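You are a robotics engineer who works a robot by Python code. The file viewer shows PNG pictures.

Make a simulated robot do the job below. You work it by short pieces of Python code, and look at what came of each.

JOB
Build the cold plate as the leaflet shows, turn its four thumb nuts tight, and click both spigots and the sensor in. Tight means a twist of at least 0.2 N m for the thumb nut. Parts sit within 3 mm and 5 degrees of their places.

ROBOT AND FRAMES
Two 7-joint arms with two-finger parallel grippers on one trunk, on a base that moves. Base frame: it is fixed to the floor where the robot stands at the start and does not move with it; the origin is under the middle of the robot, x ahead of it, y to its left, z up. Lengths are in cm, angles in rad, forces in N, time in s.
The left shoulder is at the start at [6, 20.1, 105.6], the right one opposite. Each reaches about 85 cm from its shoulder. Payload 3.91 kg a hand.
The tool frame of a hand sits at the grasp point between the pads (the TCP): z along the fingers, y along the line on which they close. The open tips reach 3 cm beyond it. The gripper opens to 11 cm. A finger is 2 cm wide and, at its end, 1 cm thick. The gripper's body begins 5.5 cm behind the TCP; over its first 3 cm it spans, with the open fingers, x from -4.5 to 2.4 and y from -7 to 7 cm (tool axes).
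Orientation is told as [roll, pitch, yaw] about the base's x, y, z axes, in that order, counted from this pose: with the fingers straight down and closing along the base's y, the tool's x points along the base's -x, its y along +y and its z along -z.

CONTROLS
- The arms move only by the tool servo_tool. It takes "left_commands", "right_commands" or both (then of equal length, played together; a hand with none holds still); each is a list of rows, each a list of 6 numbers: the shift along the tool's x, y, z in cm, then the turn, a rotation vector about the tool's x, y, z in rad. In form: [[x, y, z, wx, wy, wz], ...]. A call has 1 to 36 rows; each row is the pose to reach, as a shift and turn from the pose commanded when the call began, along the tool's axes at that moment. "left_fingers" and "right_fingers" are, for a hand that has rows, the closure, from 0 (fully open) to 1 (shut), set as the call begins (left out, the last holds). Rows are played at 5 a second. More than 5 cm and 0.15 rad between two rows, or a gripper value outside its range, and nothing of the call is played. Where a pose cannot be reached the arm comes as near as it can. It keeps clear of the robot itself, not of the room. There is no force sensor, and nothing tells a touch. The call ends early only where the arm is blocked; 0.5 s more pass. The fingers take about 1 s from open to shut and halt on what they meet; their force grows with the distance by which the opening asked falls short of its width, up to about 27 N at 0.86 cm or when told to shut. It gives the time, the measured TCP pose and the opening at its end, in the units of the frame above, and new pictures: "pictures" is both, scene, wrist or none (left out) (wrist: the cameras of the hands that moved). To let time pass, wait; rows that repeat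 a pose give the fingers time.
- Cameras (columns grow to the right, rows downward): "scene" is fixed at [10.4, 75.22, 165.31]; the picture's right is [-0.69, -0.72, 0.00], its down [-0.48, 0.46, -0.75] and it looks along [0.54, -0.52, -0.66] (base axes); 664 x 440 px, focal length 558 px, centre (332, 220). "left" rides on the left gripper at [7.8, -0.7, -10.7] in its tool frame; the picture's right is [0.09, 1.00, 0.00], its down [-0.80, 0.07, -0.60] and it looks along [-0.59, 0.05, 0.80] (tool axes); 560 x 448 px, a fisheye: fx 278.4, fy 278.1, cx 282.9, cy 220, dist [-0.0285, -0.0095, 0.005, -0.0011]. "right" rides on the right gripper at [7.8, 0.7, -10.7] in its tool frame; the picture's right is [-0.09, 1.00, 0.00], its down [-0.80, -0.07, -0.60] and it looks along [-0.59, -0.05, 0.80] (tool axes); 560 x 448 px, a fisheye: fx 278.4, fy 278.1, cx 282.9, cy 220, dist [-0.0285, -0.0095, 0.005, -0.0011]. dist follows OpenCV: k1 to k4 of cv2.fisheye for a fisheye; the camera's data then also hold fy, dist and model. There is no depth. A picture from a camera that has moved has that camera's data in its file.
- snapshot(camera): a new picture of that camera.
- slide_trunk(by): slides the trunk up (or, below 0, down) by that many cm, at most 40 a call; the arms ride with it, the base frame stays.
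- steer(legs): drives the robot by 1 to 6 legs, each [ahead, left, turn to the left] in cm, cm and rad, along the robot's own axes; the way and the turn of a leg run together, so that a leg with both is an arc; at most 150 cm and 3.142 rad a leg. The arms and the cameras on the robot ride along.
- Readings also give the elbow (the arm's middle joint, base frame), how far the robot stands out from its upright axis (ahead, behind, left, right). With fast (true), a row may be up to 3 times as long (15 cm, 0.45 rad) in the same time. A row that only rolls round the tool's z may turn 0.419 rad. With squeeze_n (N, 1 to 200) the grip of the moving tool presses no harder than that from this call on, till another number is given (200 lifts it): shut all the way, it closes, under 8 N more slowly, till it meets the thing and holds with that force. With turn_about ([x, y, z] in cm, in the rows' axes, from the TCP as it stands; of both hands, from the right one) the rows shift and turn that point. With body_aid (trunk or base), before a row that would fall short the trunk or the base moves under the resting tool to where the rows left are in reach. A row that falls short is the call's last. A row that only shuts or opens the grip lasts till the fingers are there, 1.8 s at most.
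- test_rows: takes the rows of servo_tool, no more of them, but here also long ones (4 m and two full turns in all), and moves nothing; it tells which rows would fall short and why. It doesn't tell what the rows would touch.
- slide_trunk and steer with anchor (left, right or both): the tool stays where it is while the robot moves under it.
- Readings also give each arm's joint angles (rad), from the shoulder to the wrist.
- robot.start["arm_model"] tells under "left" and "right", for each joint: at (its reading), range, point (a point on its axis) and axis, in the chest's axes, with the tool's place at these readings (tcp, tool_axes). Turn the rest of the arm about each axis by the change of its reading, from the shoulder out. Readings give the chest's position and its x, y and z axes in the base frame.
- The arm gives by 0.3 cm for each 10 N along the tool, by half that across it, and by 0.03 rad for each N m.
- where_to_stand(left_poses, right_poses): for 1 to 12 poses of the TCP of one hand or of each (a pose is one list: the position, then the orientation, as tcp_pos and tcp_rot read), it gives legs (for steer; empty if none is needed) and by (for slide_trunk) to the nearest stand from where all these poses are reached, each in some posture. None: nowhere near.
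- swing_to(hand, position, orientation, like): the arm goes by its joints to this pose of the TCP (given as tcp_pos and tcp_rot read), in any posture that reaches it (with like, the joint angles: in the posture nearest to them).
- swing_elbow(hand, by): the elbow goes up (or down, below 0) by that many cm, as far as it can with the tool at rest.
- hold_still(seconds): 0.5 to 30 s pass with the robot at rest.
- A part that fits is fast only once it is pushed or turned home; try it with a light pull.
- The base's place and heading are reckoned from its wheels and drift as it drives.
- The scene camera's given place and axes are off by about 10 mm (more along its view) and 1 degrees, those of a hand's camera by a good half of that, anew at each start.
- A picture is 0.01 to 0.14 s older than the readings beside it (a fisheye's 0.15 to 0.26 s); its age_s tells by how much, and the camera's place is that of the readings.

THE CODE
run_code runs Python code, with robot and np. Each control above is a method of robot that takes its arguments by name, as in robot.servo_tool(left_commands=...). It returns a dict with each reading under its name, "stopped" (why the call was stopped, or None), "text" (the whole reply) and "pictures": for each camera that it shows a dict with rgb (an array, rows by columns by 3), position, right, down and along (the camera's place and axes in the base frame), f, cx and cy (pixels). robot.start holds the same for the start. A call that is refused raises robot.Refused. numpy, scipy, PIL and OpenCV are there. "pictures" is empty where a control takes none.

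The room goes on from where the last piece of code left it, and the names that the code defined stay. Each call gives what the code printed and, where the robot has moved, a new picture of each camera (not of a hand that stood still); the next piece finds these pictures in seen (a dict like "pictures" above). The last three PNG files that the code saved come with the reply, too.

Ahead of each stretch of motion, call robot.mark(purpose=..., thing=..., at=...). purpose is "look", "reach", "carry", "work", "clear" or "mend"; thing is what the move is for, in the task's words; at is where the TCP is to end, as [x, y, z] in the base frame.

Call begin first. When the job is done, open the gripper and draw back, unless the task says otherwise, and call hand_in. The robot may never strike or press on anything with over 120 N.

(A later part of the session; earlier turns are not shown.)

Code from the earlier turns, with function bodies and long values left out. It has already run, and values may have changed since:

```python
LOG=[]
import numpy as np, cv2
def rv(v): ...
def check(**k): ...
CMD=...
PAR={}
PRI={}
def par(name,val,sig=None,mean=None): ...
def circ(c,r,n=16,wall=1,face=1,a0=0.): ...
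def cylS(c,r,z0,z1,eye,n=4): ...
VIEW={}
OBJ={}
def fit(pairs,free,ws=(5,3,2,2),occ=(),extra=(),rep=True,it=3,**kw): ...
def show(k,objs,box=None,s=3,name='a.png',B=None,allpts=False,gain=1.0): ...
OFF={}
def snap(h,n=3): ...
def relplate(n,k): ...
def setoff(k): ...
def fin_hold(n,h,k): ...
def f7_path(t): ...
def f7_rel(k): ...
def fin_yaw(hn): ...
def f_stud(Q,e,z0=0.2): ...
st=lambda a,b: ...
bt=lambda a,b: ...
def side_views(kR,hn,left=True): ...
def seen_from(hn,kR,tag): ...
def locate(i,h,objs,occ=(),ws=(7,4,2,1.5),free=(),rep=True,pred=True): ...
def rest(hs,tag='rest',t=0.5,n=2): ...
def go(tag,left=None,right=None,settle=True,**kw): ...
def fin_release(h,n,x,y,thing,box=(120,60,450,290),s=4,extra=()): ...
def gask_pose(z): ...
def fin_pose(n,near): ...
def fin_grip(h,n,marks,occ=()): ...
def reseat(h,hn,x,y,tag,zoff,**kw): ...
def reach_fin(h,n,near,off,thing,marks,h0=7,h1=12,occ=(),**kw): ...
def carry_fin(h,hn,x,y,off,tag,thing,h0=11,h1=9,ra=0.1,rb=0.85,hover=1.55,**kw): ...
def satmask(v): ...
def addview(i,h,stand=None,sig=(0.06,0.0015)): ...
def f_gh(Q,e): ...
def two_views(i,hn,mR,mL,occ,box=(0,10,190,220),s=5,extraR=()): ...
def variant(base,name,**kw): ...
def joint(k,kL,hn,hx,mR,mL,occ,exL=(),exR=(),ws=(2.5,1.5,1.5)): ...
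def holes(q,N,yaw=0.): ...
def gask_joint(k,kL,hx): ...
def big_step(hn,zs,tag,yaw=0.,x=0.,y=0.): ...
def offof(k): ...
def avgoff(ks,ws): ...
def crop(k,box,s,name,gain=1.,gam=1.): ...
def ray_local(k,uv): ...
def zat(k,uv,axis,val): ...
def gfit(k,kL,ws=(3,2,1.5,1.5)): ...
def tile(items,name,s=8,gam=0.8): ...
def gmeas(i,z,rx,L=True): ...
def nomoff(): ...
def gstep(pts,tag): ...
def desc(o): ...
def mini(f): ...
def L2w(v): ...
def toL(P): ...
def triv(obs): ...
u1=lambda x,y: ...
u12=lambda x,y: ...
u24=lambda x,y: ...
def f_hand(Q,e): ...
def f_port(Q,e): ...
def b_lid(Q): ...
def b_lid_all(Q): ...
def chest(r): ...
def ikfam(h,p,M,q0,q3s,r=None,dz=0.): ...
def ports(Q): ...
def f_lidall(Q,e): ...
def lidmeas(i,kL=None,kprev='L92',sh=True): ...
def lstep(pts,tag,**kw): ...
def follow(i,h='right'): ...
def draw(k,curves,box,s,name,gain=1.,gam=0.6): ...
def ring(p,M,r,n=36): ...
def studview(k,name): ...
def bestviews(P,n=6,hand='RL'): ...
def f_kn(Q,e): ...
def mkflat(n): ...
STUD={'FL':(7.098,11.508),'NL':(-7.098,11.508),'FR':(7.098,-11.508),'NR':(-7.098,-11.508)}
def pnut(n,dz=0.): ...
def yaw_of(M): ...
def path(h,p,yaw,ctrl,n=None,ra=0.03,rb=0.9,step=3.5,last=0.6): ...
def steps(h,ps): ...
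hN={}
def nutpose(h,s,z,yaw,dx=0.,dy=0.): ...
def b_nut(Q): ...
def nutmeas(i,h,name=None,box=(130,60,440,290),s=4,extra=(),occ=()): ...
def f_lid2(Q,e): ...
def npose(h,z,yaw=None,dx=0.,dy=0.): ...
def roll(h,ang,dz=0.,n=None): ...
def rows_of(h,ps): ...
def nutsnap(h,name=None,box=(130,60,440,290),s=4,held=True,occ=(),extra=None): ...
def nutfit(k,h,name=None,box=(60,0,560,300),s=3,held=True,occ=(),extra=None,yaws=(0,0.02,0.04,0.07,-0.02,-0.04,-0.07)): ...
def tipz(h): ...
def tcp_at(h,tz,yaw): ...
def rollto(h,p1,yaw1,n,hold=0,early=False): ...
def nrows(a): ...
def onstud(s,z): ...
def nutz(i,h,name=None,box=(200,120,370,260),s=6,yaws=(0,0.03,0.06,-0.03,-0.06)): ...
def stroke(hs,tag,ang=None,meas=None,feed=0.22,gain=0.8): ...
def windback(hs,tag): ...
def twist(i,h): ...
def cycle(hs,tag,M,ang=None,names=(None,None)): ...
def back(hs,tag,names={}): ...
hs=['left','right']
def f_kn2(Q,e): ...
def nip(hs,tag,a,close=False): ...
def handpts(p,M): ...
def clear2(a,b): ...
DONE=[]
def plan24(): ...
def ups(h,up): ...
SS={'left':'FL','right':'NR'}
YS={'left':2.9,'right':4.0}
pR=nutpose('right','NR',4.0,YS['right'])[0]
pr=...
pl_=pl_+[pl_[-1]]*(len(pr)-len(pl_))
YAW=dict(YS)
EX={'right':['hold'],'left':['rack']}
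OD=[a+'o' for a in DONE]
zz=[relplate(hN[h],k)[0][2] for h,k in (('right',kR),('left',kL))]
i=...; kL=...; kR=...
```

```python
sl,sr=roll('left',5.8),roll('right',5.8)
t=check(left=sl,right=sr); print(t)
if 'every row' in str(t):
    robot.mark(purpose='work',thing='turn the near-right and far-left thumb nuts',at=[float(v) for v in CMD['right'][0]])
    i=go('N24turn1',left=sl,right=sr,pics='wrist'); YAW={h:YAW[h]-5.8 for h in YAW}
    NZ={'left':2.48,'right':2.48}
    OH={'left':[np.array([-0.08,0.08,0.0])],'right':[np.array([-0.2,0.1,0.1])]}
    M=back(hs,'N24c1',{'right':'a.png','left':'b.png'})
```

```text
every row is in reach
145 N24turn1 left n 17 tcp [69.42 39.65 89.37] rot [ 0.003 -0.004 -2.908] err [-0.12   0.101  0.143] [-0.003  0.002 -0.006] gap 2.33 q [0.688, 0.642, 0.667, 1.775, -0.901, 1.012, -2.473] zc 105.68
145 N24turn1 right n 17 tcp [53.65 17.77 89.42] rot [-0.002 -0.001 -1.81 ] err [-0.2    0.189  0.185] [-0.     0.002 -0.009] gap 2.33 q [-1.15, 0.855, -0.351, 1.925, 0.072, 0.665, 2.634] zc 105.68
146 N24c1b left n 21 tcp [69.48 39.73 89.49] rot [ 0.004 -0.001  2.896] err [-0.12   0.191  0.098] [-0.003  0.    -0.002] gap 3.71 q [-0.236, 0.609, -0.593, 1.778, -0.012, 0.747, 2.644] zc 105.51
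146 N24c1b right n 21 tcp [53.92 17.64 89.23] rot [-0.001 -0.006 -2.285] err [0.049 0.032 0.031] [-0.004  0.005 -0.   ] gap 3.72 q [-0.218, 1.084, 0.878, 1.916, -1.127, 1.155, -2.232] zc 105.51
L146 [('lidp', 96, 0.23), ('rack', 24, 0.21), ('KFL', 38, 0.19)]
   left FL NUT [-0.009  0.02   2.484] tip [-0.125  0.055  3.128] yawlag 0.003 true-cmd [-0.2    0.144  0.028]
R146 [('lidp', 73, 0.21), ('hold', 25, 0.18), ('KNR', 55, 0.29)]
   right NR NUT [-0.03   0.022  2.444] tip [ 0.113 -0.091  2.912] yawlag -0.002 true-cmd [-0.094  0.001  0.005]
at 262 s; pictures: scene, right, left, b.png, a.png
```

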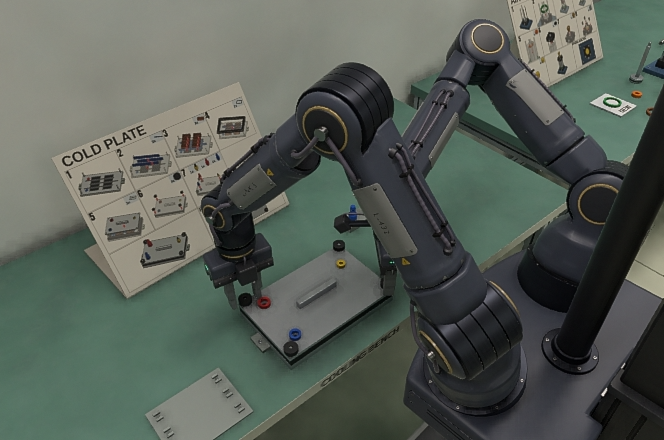

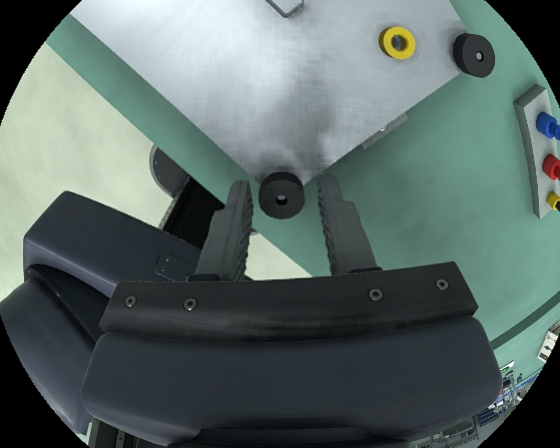

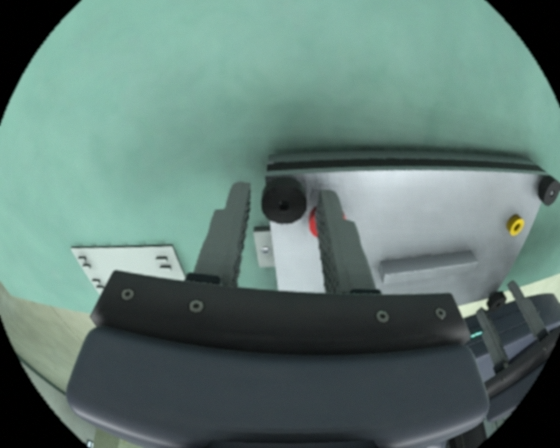

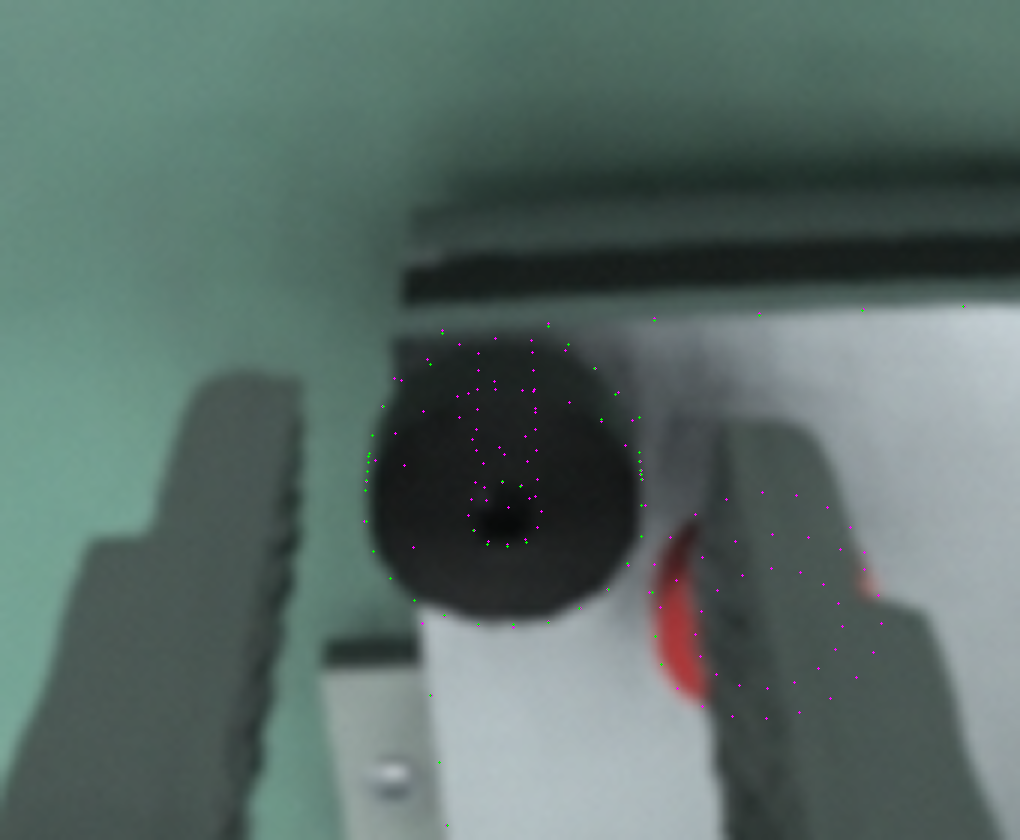

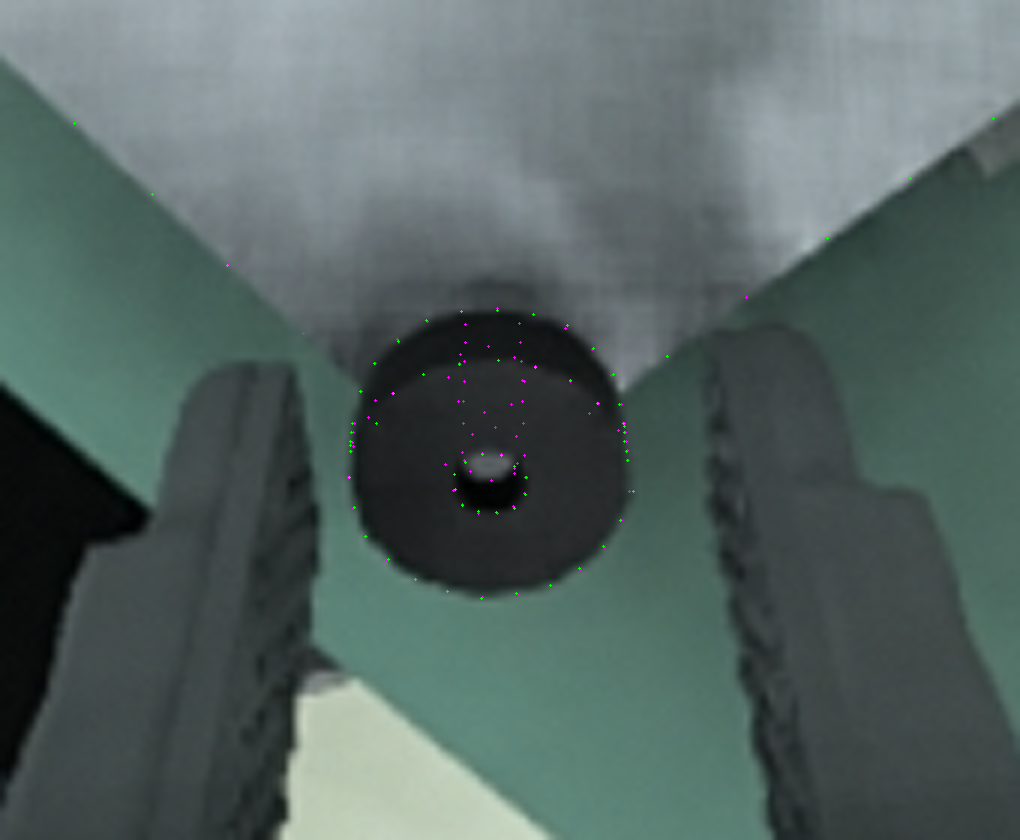

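```python
for c in (2,3,4):
    z0=dict(NZ)
    i,tw=cycle(hs,f'N24c{c}',M)
    for h in hs: NZ[h]-=0.092
    M=back(hs,f'N24c{c}',{'right':'a.png','left':'b.png'})
    dz={h:round(z0[h]-NZ[h],3) for h in hs}; print('sank',dz)
    if min(dz.values())<0.05: break
```

```text
147 N24c2t left n 21 tcp [69.52 39.68 89.46] rot [ 0.    -0.01  -2.908] err [-0.152  0.179  0.235] [-0.001  0.008 -0.006] gap 2.44 q [0.688, 0.648, 0.672, 1.768, -0.901, 1.023, -2.475] zc 105.5
147 N24c2t right n 21 tcp [53.77 17.8  89.23] rot [-0.001  0.002 -1.806] err [-0.037  0.133  0.146] [ 0.002  0.    -0.005] gap 2.49 q [-1.141, 0.859, -0.337, 1.922, 0.058, 0.663, 2.642] zc 105.5
  twist {'left': -0.0061, 'right': -0.0046} gaps [2.44, 2.49]
148 N24c2b left n 21 tcp [69.43 39.59 89.5 ] rot [-0.001  0.001  2.899] err [-0.23   0.083  0.122] [ 0.002 -0.003  0.001] gap 3.67 q [-0.236, 0.611, -0.585, 1.784, -0.026, 0.738, 2.667] zc 105.61
148 N24c2b right n 21 tcp [53.81 17.75 89.28] rot [ 0.001 -0.001 -2.278] err [-0.008  0.092  0.162] [-0.001 -0.     0.007] gap 3.69 q [-0.218, 1.089, 0.88, 1.92, -1.134, 1.154, -2.229] zc 105.61
L148 [('lidp', 95, 0.23), ('rack', 24, 0.17), ('KFL', 45, 0.33)]
   left FL NUT [0.004 0.014 2.418] tip [ 0.01  -0.052  3.105] yawlag -0.003 true-cmd [-0.134  0.059  0.019]
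R148 [('lidp', 72, 0.27), ('hold', 25, 0.21), ('KNR', 53, 0.23)]
   right NR NUT [-0.019  0.026  2.371] tip [0.047 0.001 2.891] yawlag -0.008 true-cmd [-0.1    0.048  0.065]
sank {'left': np.float64(0.067), 'right': np.float64(0.073)}
149 N24c3t left n 21 tcp [69.64 39.67 89.31] rot [-0.004 -0.006 -2.91 ] err [-0.016  0.131  0.085] [ 0.004  0.005 -0.008] gap 2.45 q [0.698, 0.653, 0.688, 1.773, -0.92, 1.025, -2.463] zc 105.68
149 N24c3t right n 21 tcp [53.64 17.71 89.22] rot [ 0.     0.003 -1.803] err [-0.15   0.051  0.248] [ 0.003 -0.001 -0.002] gap 2.41 q [-1.136, 0.86, -0.332, 1.925, 0.051, 0.654, 2.644] zc 105.68
  twist {'left': -0.0081, 'right': -0.0016} gaps [2.45, 2.41]
150 N24c3b left n 21 tcp [69.61 39.63 89.54] rot [ 0.004 -0.002  2.903] err [-0.048  0.105  0.164] [-0.002  0.001  0.005] gap 3.66 q [-0.209, 0.606, -0.553, 1.777, -0.049, 0.747, 2.684] zc 105.68
150 N24c3b right n 21 tcp [53.72 17.69 89.  ] rot [-0.001 -0.002 -2.284] err [-0.082  0.032 -0.041] [-0.001  0.002  0.001] gap 3.7 q [-0.218, 1.091, 0.876, 1.923, -1.138, 1.148, -2.222] zc 105.68
L150 [('lidp', 95, 0.21), ('rack', 24, 0.15), ('KFL', 47, 0.29)]
   left FL NUT [-0.01   0.018  2.304] tip [-0.095  0.025  3.16 ] yawlag -0.007 true-cmd [-0.23   0.126  0.076]
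R150 [('lidp', 72, 0.23), ('hold', 23, 0.23), ('KNR', 54, 0.3)]
   right NR NUT [-0.02   0.029  2.278] tip [-0.006 -0.061  2.722] yawlag -0.001 true-cmd [-0.142 -0.01  -0.027]
sank {'left': np.float64(0.114), 'right': np.float64(0.092)}
151 N24c4t left n 21 tcp [69.66 39.53 89.26] rot [-0.006 -0.002 -2.903] err [-0.053  0.025  0.07 ] [ 0.006  0.002 -0.001] gap 2.34 q [0.696, 0.653, 0.686, 1.773, -0.922, 1.023, -2.456] zc 105.5
151 N24c4t right n 21 tcp [53.7  17.74 88.96] rot [ 0.     0.001 -1.801] err [-0.109  0.045  0.019] [ 0.001 -0.     0.   ] gap 2.44 q [-1.126, 0.859, -0.316, 1.925, 0.03, 0.656, 2.662] zc 105.5
  twist {'left': -0.0011, 'right': 0.0004} gaps [2.34, 2.44]
152 N24c4b left n 21 tcp [69.56 39.53 89.54] rot [-0.001  0.001  2.901] err [-0.148  0.021  0.189] [ 0.002 -0.003  0.003] gap 3.72 q [-0.222, 0.613, -0.569, 1.778, -0.037, 0.74, 2.676] zc 105.58
152 N24c4b right n 21 tcp [53.79 17.75 88.92] rot [ 0.001 -0.003 -2.283] err [ 0.007  0.055 -0.071] [-0.003  0.001  0.002] gap 3.7 q [-0.213, 1.1, 0.885, 1.923, -1.148, 1.155, -2.215] zc 105.58
L152 [('lidp', 95, 0.23), ('stud', 1, 1.76), ('rack', 22, 0.2), ('KFL', 42, 0.34)]
   left FL NUT [-0.005  0.005  2.222] tip [ 0.023 -0.059  3.008] yawlag -0.007 true-cmd [-0.17   0.049 -0.052]
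R152 [('lidp', 71, 0.32), ('hold', 22, 0.23), ('KNR', 54, 0.35)]
   right NR NUT [-0.017  0.03   2.183] tip [-0.025 -0.012  2.629] yawlag -0.001 true-cmd [-0.138  0.003 -0.07 ]
sank {'left': np.float64(0.082), 'right': np.float64(0.095)}
at 290 s; pictures: scene, b.png, a.png
```

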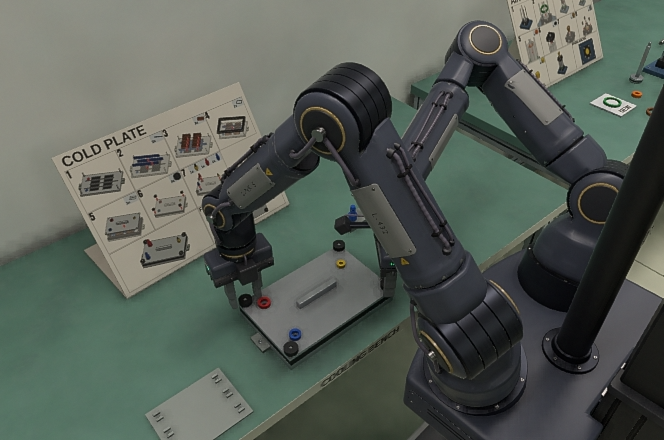

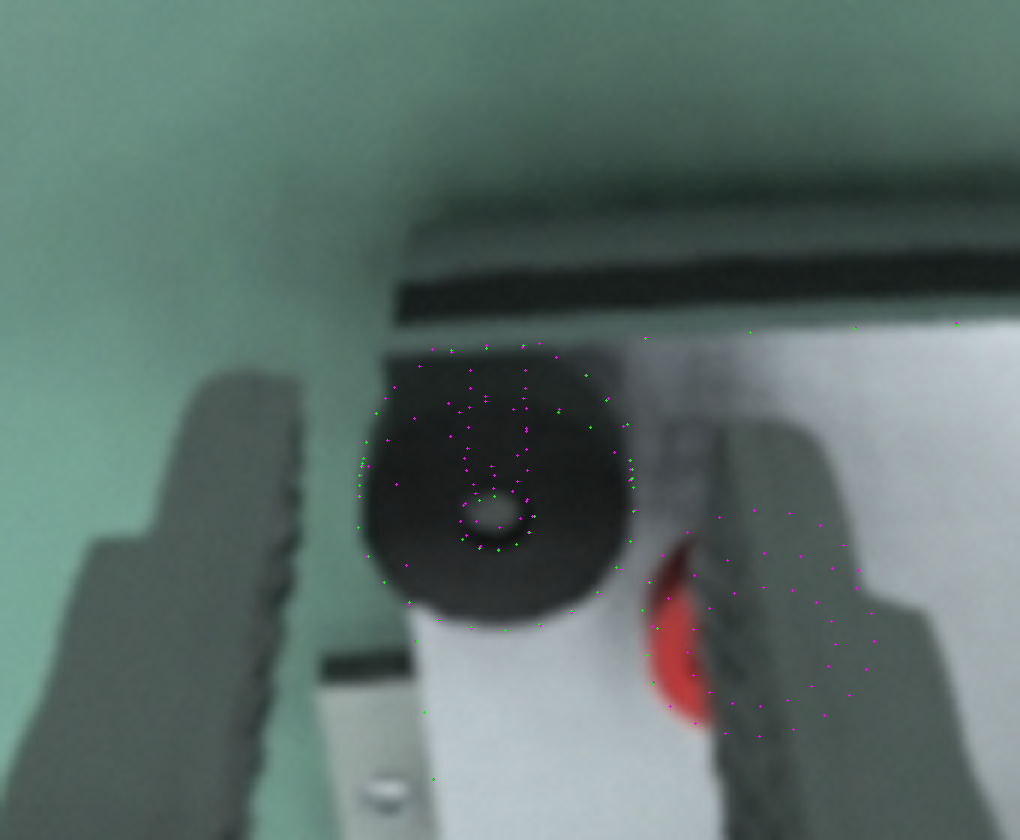

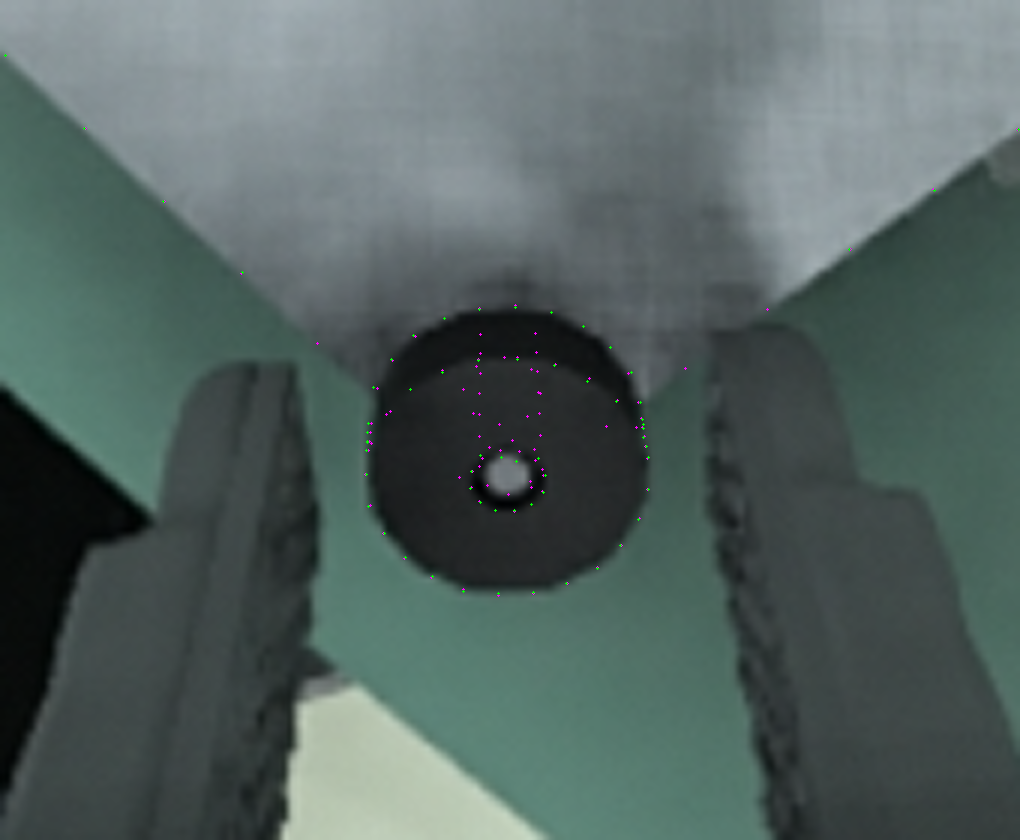

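```python
i,tw=cycle(hs,'N24c5',M,ang={'left':4.0,'right':4.0})
robot.mark(purpose='work',thing='nip the thumb nuts tight and feel the twist',at=[float(v) for v in CMD['right'][0]])
G={h:[LOG[i]['r'][h+'_finger_gap']] for h in hs}; T={h:[tw[h]] for h in hs}
def tight(h): return np.ptp(G[h])>0.07 and max(T[h])>0.009
for c in range(6):
    act=[h for h in hs if not tight(h) or c<2]
    if not act: break
    i=nip(act,f'nipB{c}',0.15)
    for h in act: G[h].append(LOG[i]['r'][h+'_finger_gap']); T[h].append(round(float(twist(i,h)),4))
print(G,T,YAW)
mR=nutz(i,'right','a.png') if 'right' in act else None; mL=nutz(i,'left','b.png') if 'left' in act else None
```

```text
153 N24c5t left n 16 tcp [69.61 39.49 89.52] rot [-0.005 -0.001 -1.102] err [-0.087 -0.056  0.263] [-0.002  0.002 -0.   ] gap 2.44 q [0.468, 0.572, 0.361, 1.772, -0.71, 0.904, -0.798] zc 105.53
153 N24c5t right n 16 tcp [53.71 17.65 88.98] rot [-0.007  0.001 -0.001] err [-0.089 -0.051  0.09 ] [-0.007  0.001  0.   ] gap 2.38 q [-0.773, 0.838, 0.134, 1.92, -0.497, 0.733, 1.312] zc 105.53
  twist {'left': -0.0001, 'right': 0.0004} gaps [2.44, 2.38]
nipB0 {'left': (0.0109, 2.51), 'right': (0.0124, 2.37)}
nipB1 {'left': (0.0059, 2.47), 'right': (0.0104, 2.51)}
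nipB2 {'left': (0.0009, 2.42)}
{'left': [2.44, 2.51, 2.47, 2.42], 'right': [2.38, 2.37, 2.51]} {'left': [-0.0001, 0.0109, 0.0059, 0.0009], 'right': [0.0004, 0.0124, 0.0104]} {'left': -1.5499999999999998, 'right': -0.3}
at 296 s; pictures: scene, right, left
```

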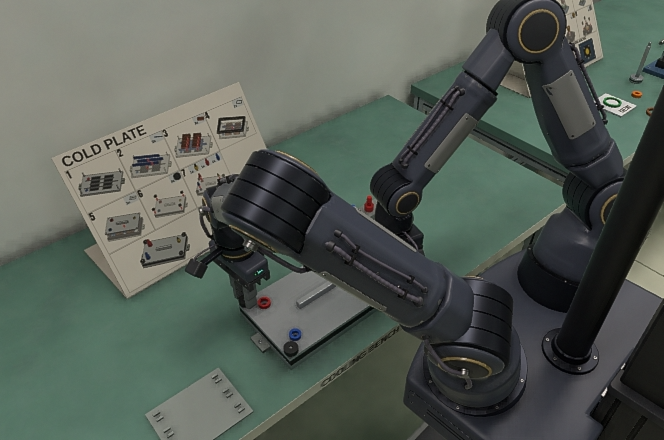

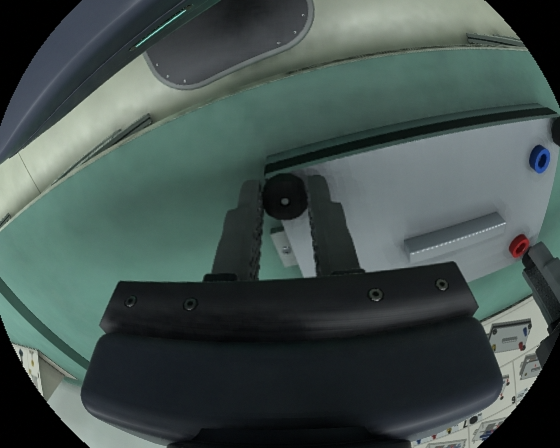

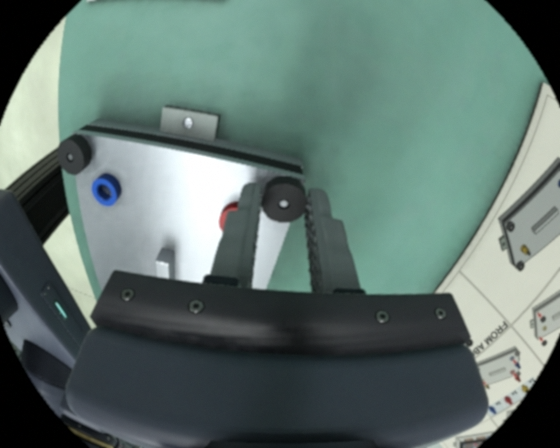

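```python
i=nip(['left'],'nipB3',0.3)
crop('R119',(390,80,540,215),8,'a.png',1.2,0.6)
crop('L139',(55,20,175,285),5,'b.png',1.0,0.6)
print([(k,bestviews(np.array([73.6,1.1,85.5]),30)) for k in [0]])
# leaflet
print(bestviews(np.array([93,30,90.]),10))
crop('R50',(20,170,150,280),9,'c.png',1.0,0.6)
```

```text
nipB3 {'left': (0.0069, 2.42)}
[(0, [(15.6, 'L140', array([ 88., 177.]), 44), (16.0, 'L139', array([ 94., 176.]), 44), (18.2, 'R30', array([120., 250.]), 37), (18.3, 'R31', array([121., 254.]), 37), (22.0, 'R137', array([510., 147.]), 40), (22.9, 'R136', array([506., 171.]), 39), (23.4, 'R122', array([499., 176.]), 39), (23.5, 'R121', array([498., 175.]), 40), (23.7, 'R135', array([497., 197.]), 37), (23.9, 'R120', array([493., 170.]), 41), (24.2, 'R132', array([487., 215.]), 36), (24.2, 'R134', array([490., 217.]), 36), (24.3, 'R119', array([490., 169.]), 42), (24.3, 'R126', array([487., 208.]), 37), (24.3, 'R130', array([488., 215.]), 36), (24.4, 'R128', array([489., 214.]), 36), (25.3, 'R12', array([514., 260.]), 26), (25.3, 'R13', array([514., 259.]), 26), (33.2, 'R43', array([ 86., 243.]), 11), (33.3, 'R46', array([ 88., 251.]), 9), (33.3, 'R48', array([ 88., 255.]), 9), (33.3, 'R49', array([ 86., 254.]), 9), (33.3, 'R50', array([ 87., 255.]), 9), (33.9, 'R51', array([ 89., 232.]), 13), (38.7, 'R2', array([400., 245.]), 42), (44.3, 'R1', array([341., 147.]), 66), (52.8, 'L1', array([115., 160.]), 50), (59.4, 'R0', array([378., 253.]), 43)])]
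[(47.4, 'L2', array([ 62., 206.]), 36), (47.4, 'L44', array([ 63., 206.]), 36), (47.4, 'L47', array([ 63., 206.]), 36), (62.6, 'R1', array([470., 243.]), 35)]
at 297 s; pictures: scene, left, a.png, b.png, c.png
```

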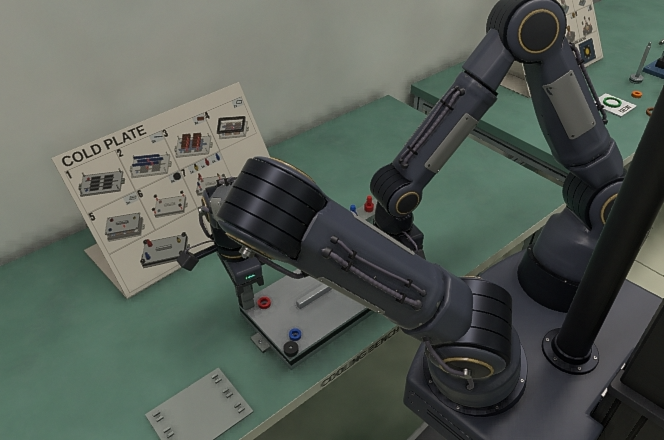

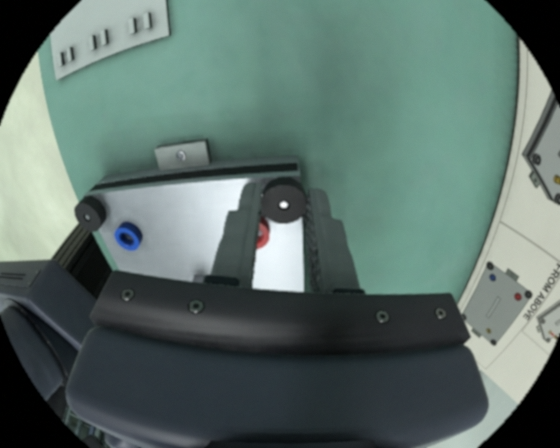

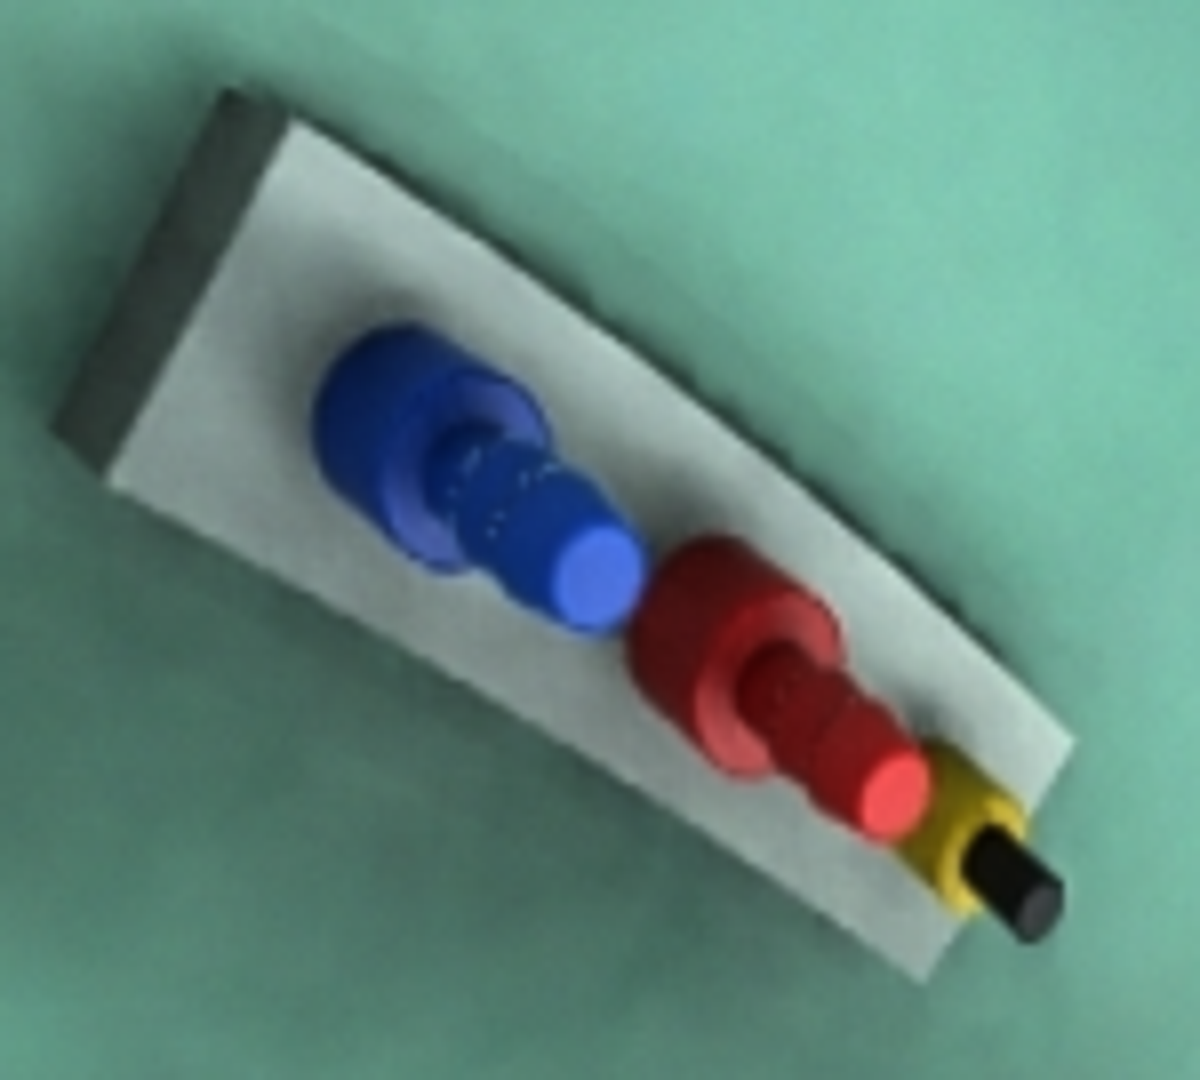

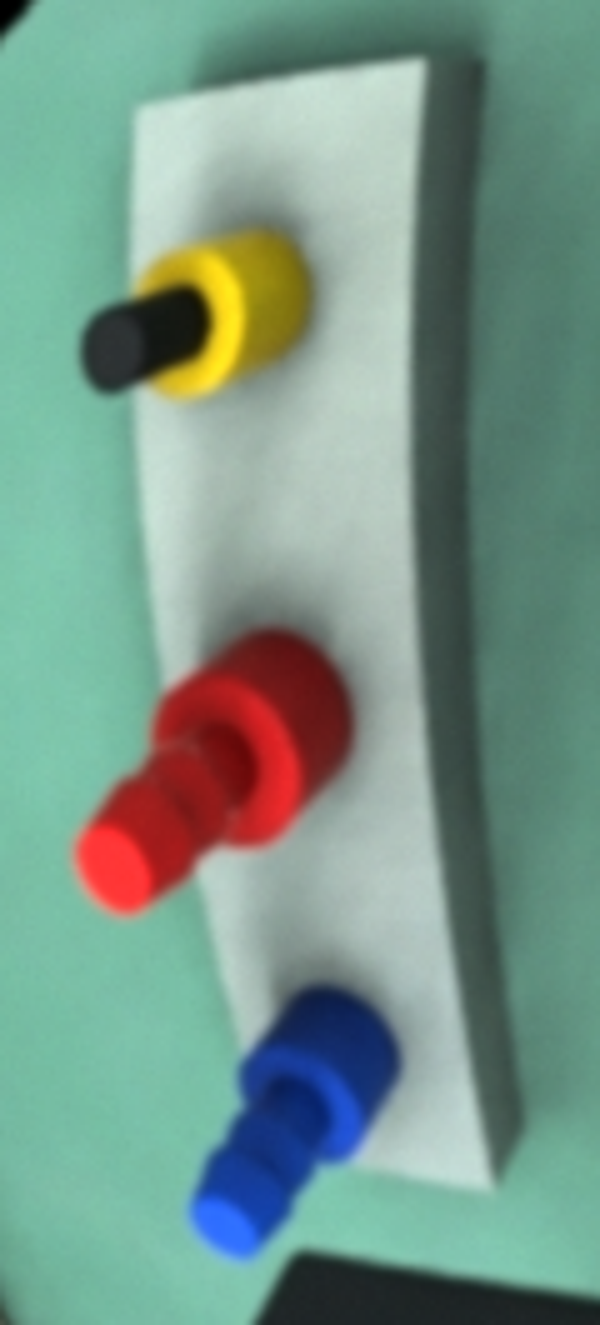

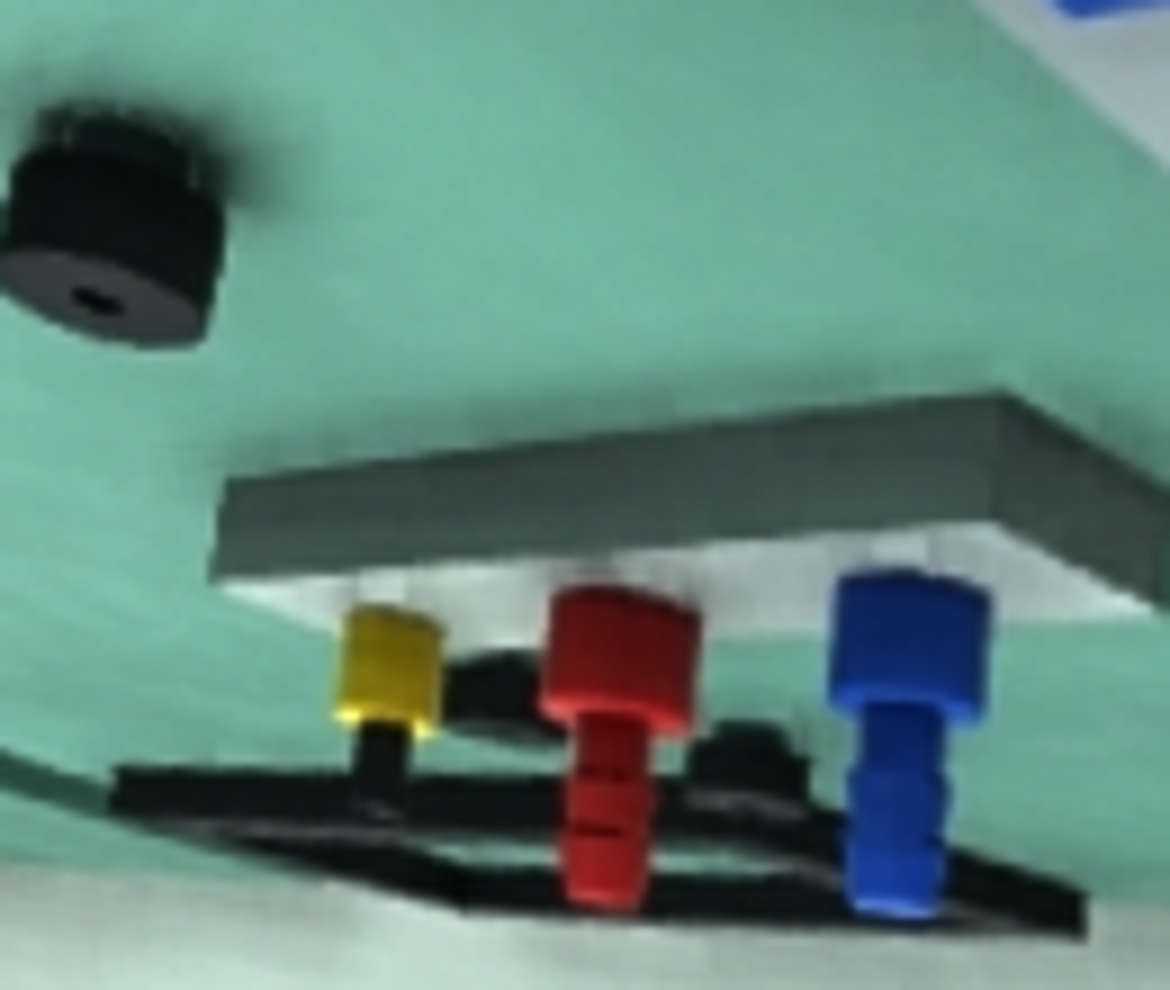

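```python
NZ={'left':2.16,'right':2.16}
mL=nutz(i,'left','b.png',yaws=(0,0.02,0.04)); mR=nutz(i,'right','a.png',yaws=(0,0.02)) if 0 else None
j=nip(['left'],'nipB4',0.13); j=nip(['left'],'nipB5',0.13)
mL=nutz(j,'left','b.png',yaws=(0,0.02,0.04))
kR=snap('right',2); mR=nutz(VIEW[kR]['i'],'right','a.png',yaws=(0,0.02))
```

```text
L157 [('lidp', 63, 0.22), ('rack', 15, 0.19), ('KFL', 23, 0.5)]
   left FL NUT [-0.001  0.005  2.141] tip [0.008 0.036 3.034] yawlag 0.035 true-cmd [-0.166  0.109  0.069]
nipB4 {'left': (0.0109, 2.49)}
nipB5 {'left': (0.0079, 2.48)}
L159 [('lidp', 64, 0.18), ('rack', 22, 0.18), ('KFL', 22, 0.51)]
   left FL NUT [-0.02   0.013  2.167] tip [0.02  0.032 3.051] yawlag 0.057 true-cmd [-0.155  0.103  0.087]
R160 [('lidp', 136, 0.18), ('stud', 4, 0.77), ('KNR', 13, 0.46)]
   right NR NUT [0.005 0.02  2.086] tip [-0.087  0.041  2.58 ] yawlag -0.002 true-cmd [-0.211  0.054 -0.018]
at 298 s; pictures: scene, left, b.png, a.png
```

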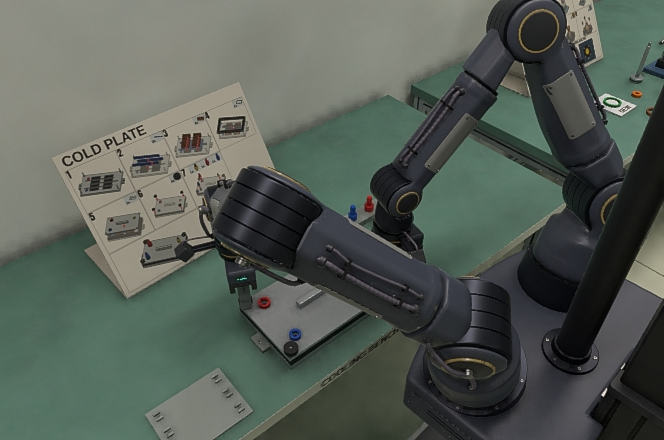

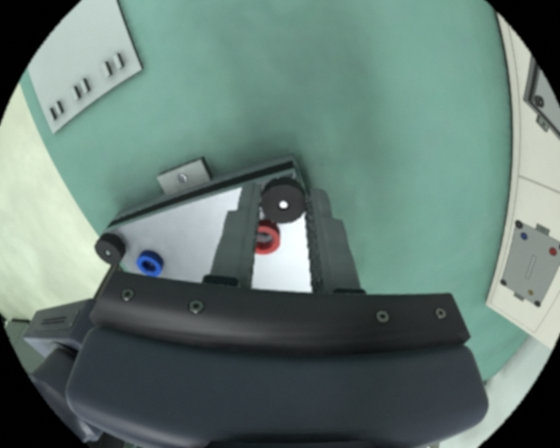

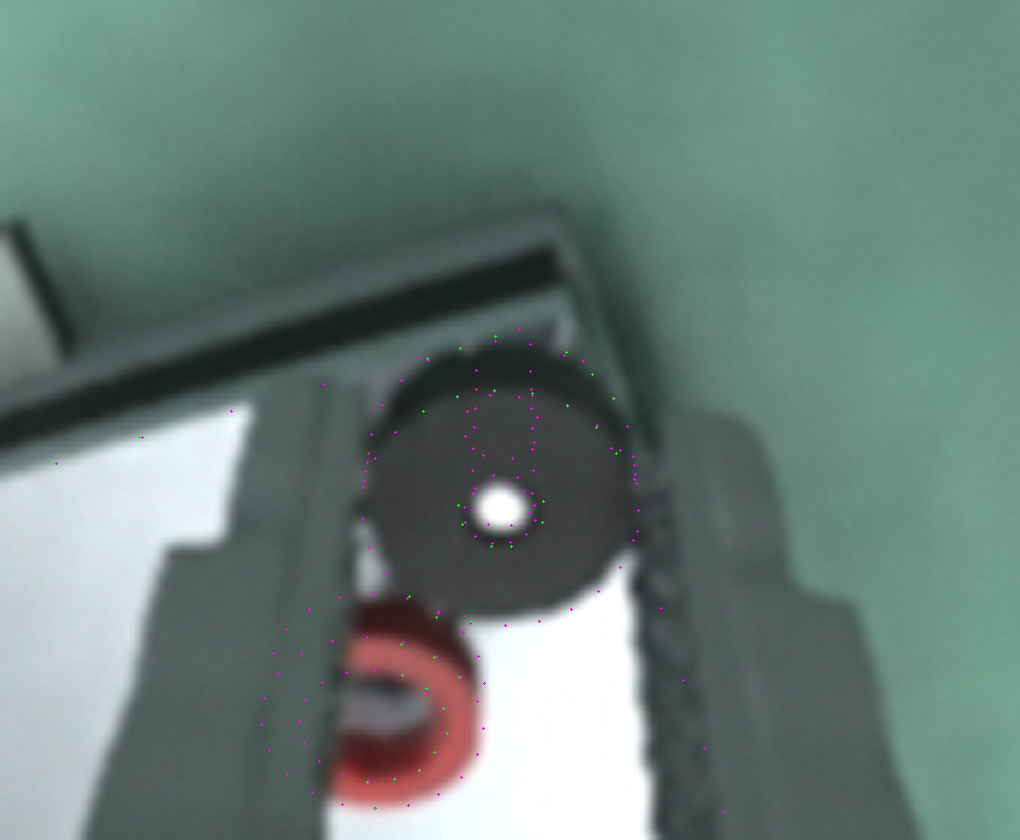

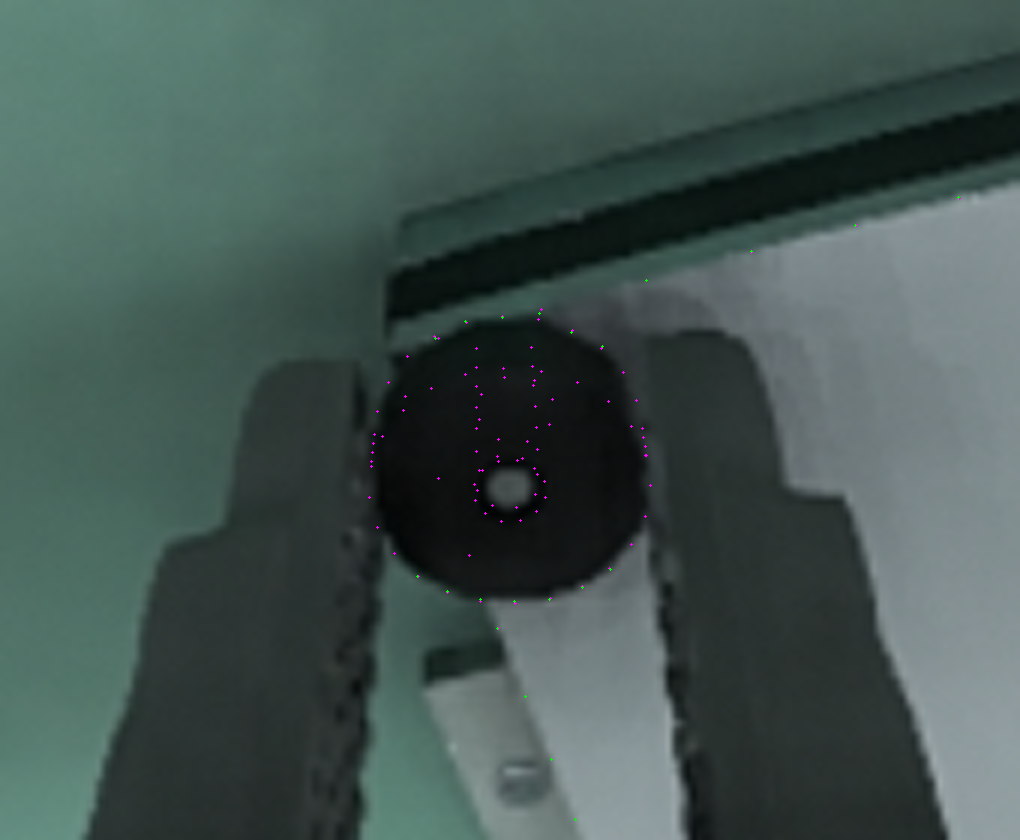

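```python
DONE+= [onstud('FL',2.16),onstud('NR',2.15)]
uA=lambda x,y:(390+x/8-.5,80+y/8-.5); uB=lambda x,y:(55+x/5-.5,20+y/5-.5); uC=lambda x,y:(20+x/9-.5,170+y/9-.5)
tops={'B':triv([('R119',uA(598,577)),('L139',uB(226,1226)),('R50',uC(893,912))]),'R':triv([('R119',uA(895,796)),('L139',uB(114,872)),('R50',uC(603,905))]),'Y':triv([('R119',uA(1039,912)),('L139',uB(113,351)),('R50',uC(378,812))])}
print(tops)
def f_sp(n):
    def f(Q,e):
        rc,hc,rt,ht,rp,lp=Q[n]
        return np.vstack([circ([0,0,0],rc,24,1,-1),circ([0,0,hc],rc,24),cylS(np.zeros(2),rc,0.15,hc-0.15,e,5),circ([0,0,ht],rt,16)])
    return f
def b_sp(n):
    def f(Q):
        rc,hc,rt,ht,rp,lp=Q[n]; s=rt*1.15
        return [([0,0,(hc+ht)/2-0.05],[s*0.92,s*0.92,(ht-hc)/2-0.1]),([0,0,hc/2],[rc*0.69,rc*0.69,hc/2-0.03])]
    return f
def mkpose6(n):
    def pose(Q,k): return Q[n][:3],rv(np.r_[Q[n][3:5],0])
    return pose
for c,rc,rt,ht in (('B',1.05,0.5,4.1),('R',1.15,0.5,4.1),('Y',0.85,0.42,3.1)):
    n='S'+c; t=tops[c]
    par('spD'+c,[rc,1.6,rt,ht,0.6,1.6],[0.2,0.3,0.1,0.5,0.2,0.5]); par(n,[t[0],t[1],t[2]-ht,0,0],[0.3,0.3,0.5,0.02,0.02])
    OBJ[n]=dict(names=[n,'spD'+c],fn=f_sp('spD'+c),pose=mkpose6(n),along=0.4,thr=1.5,boxes=b_sp('spD'+c))
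SP=['SB','SR','SY']; print([PAR[n] for n in SP])
show('R119',SP,(390,80,540,215),8,'a.png'); show('L139',SP,(55,20,175,285),5,'b.png'); show('R50',SP,(20,170,150,280),9,'c.png')
```

```text
{'B': array([73.972,  6.148, 87.218]), 'R': array([73.616,  1.175, 87.244]), 'Y': array([73.245, -3.818, 86.133])}
[array([73.972,  6.148, 83.118,  0.   ,  0.   ]), array([73.616,  1.175, 83.144,  0.   ,  0.   ]), array([73.245, -3.818, 83.033,  0.   ,  0.   ])]
at 298 s; pictures: a.png, b.png, c.png
```

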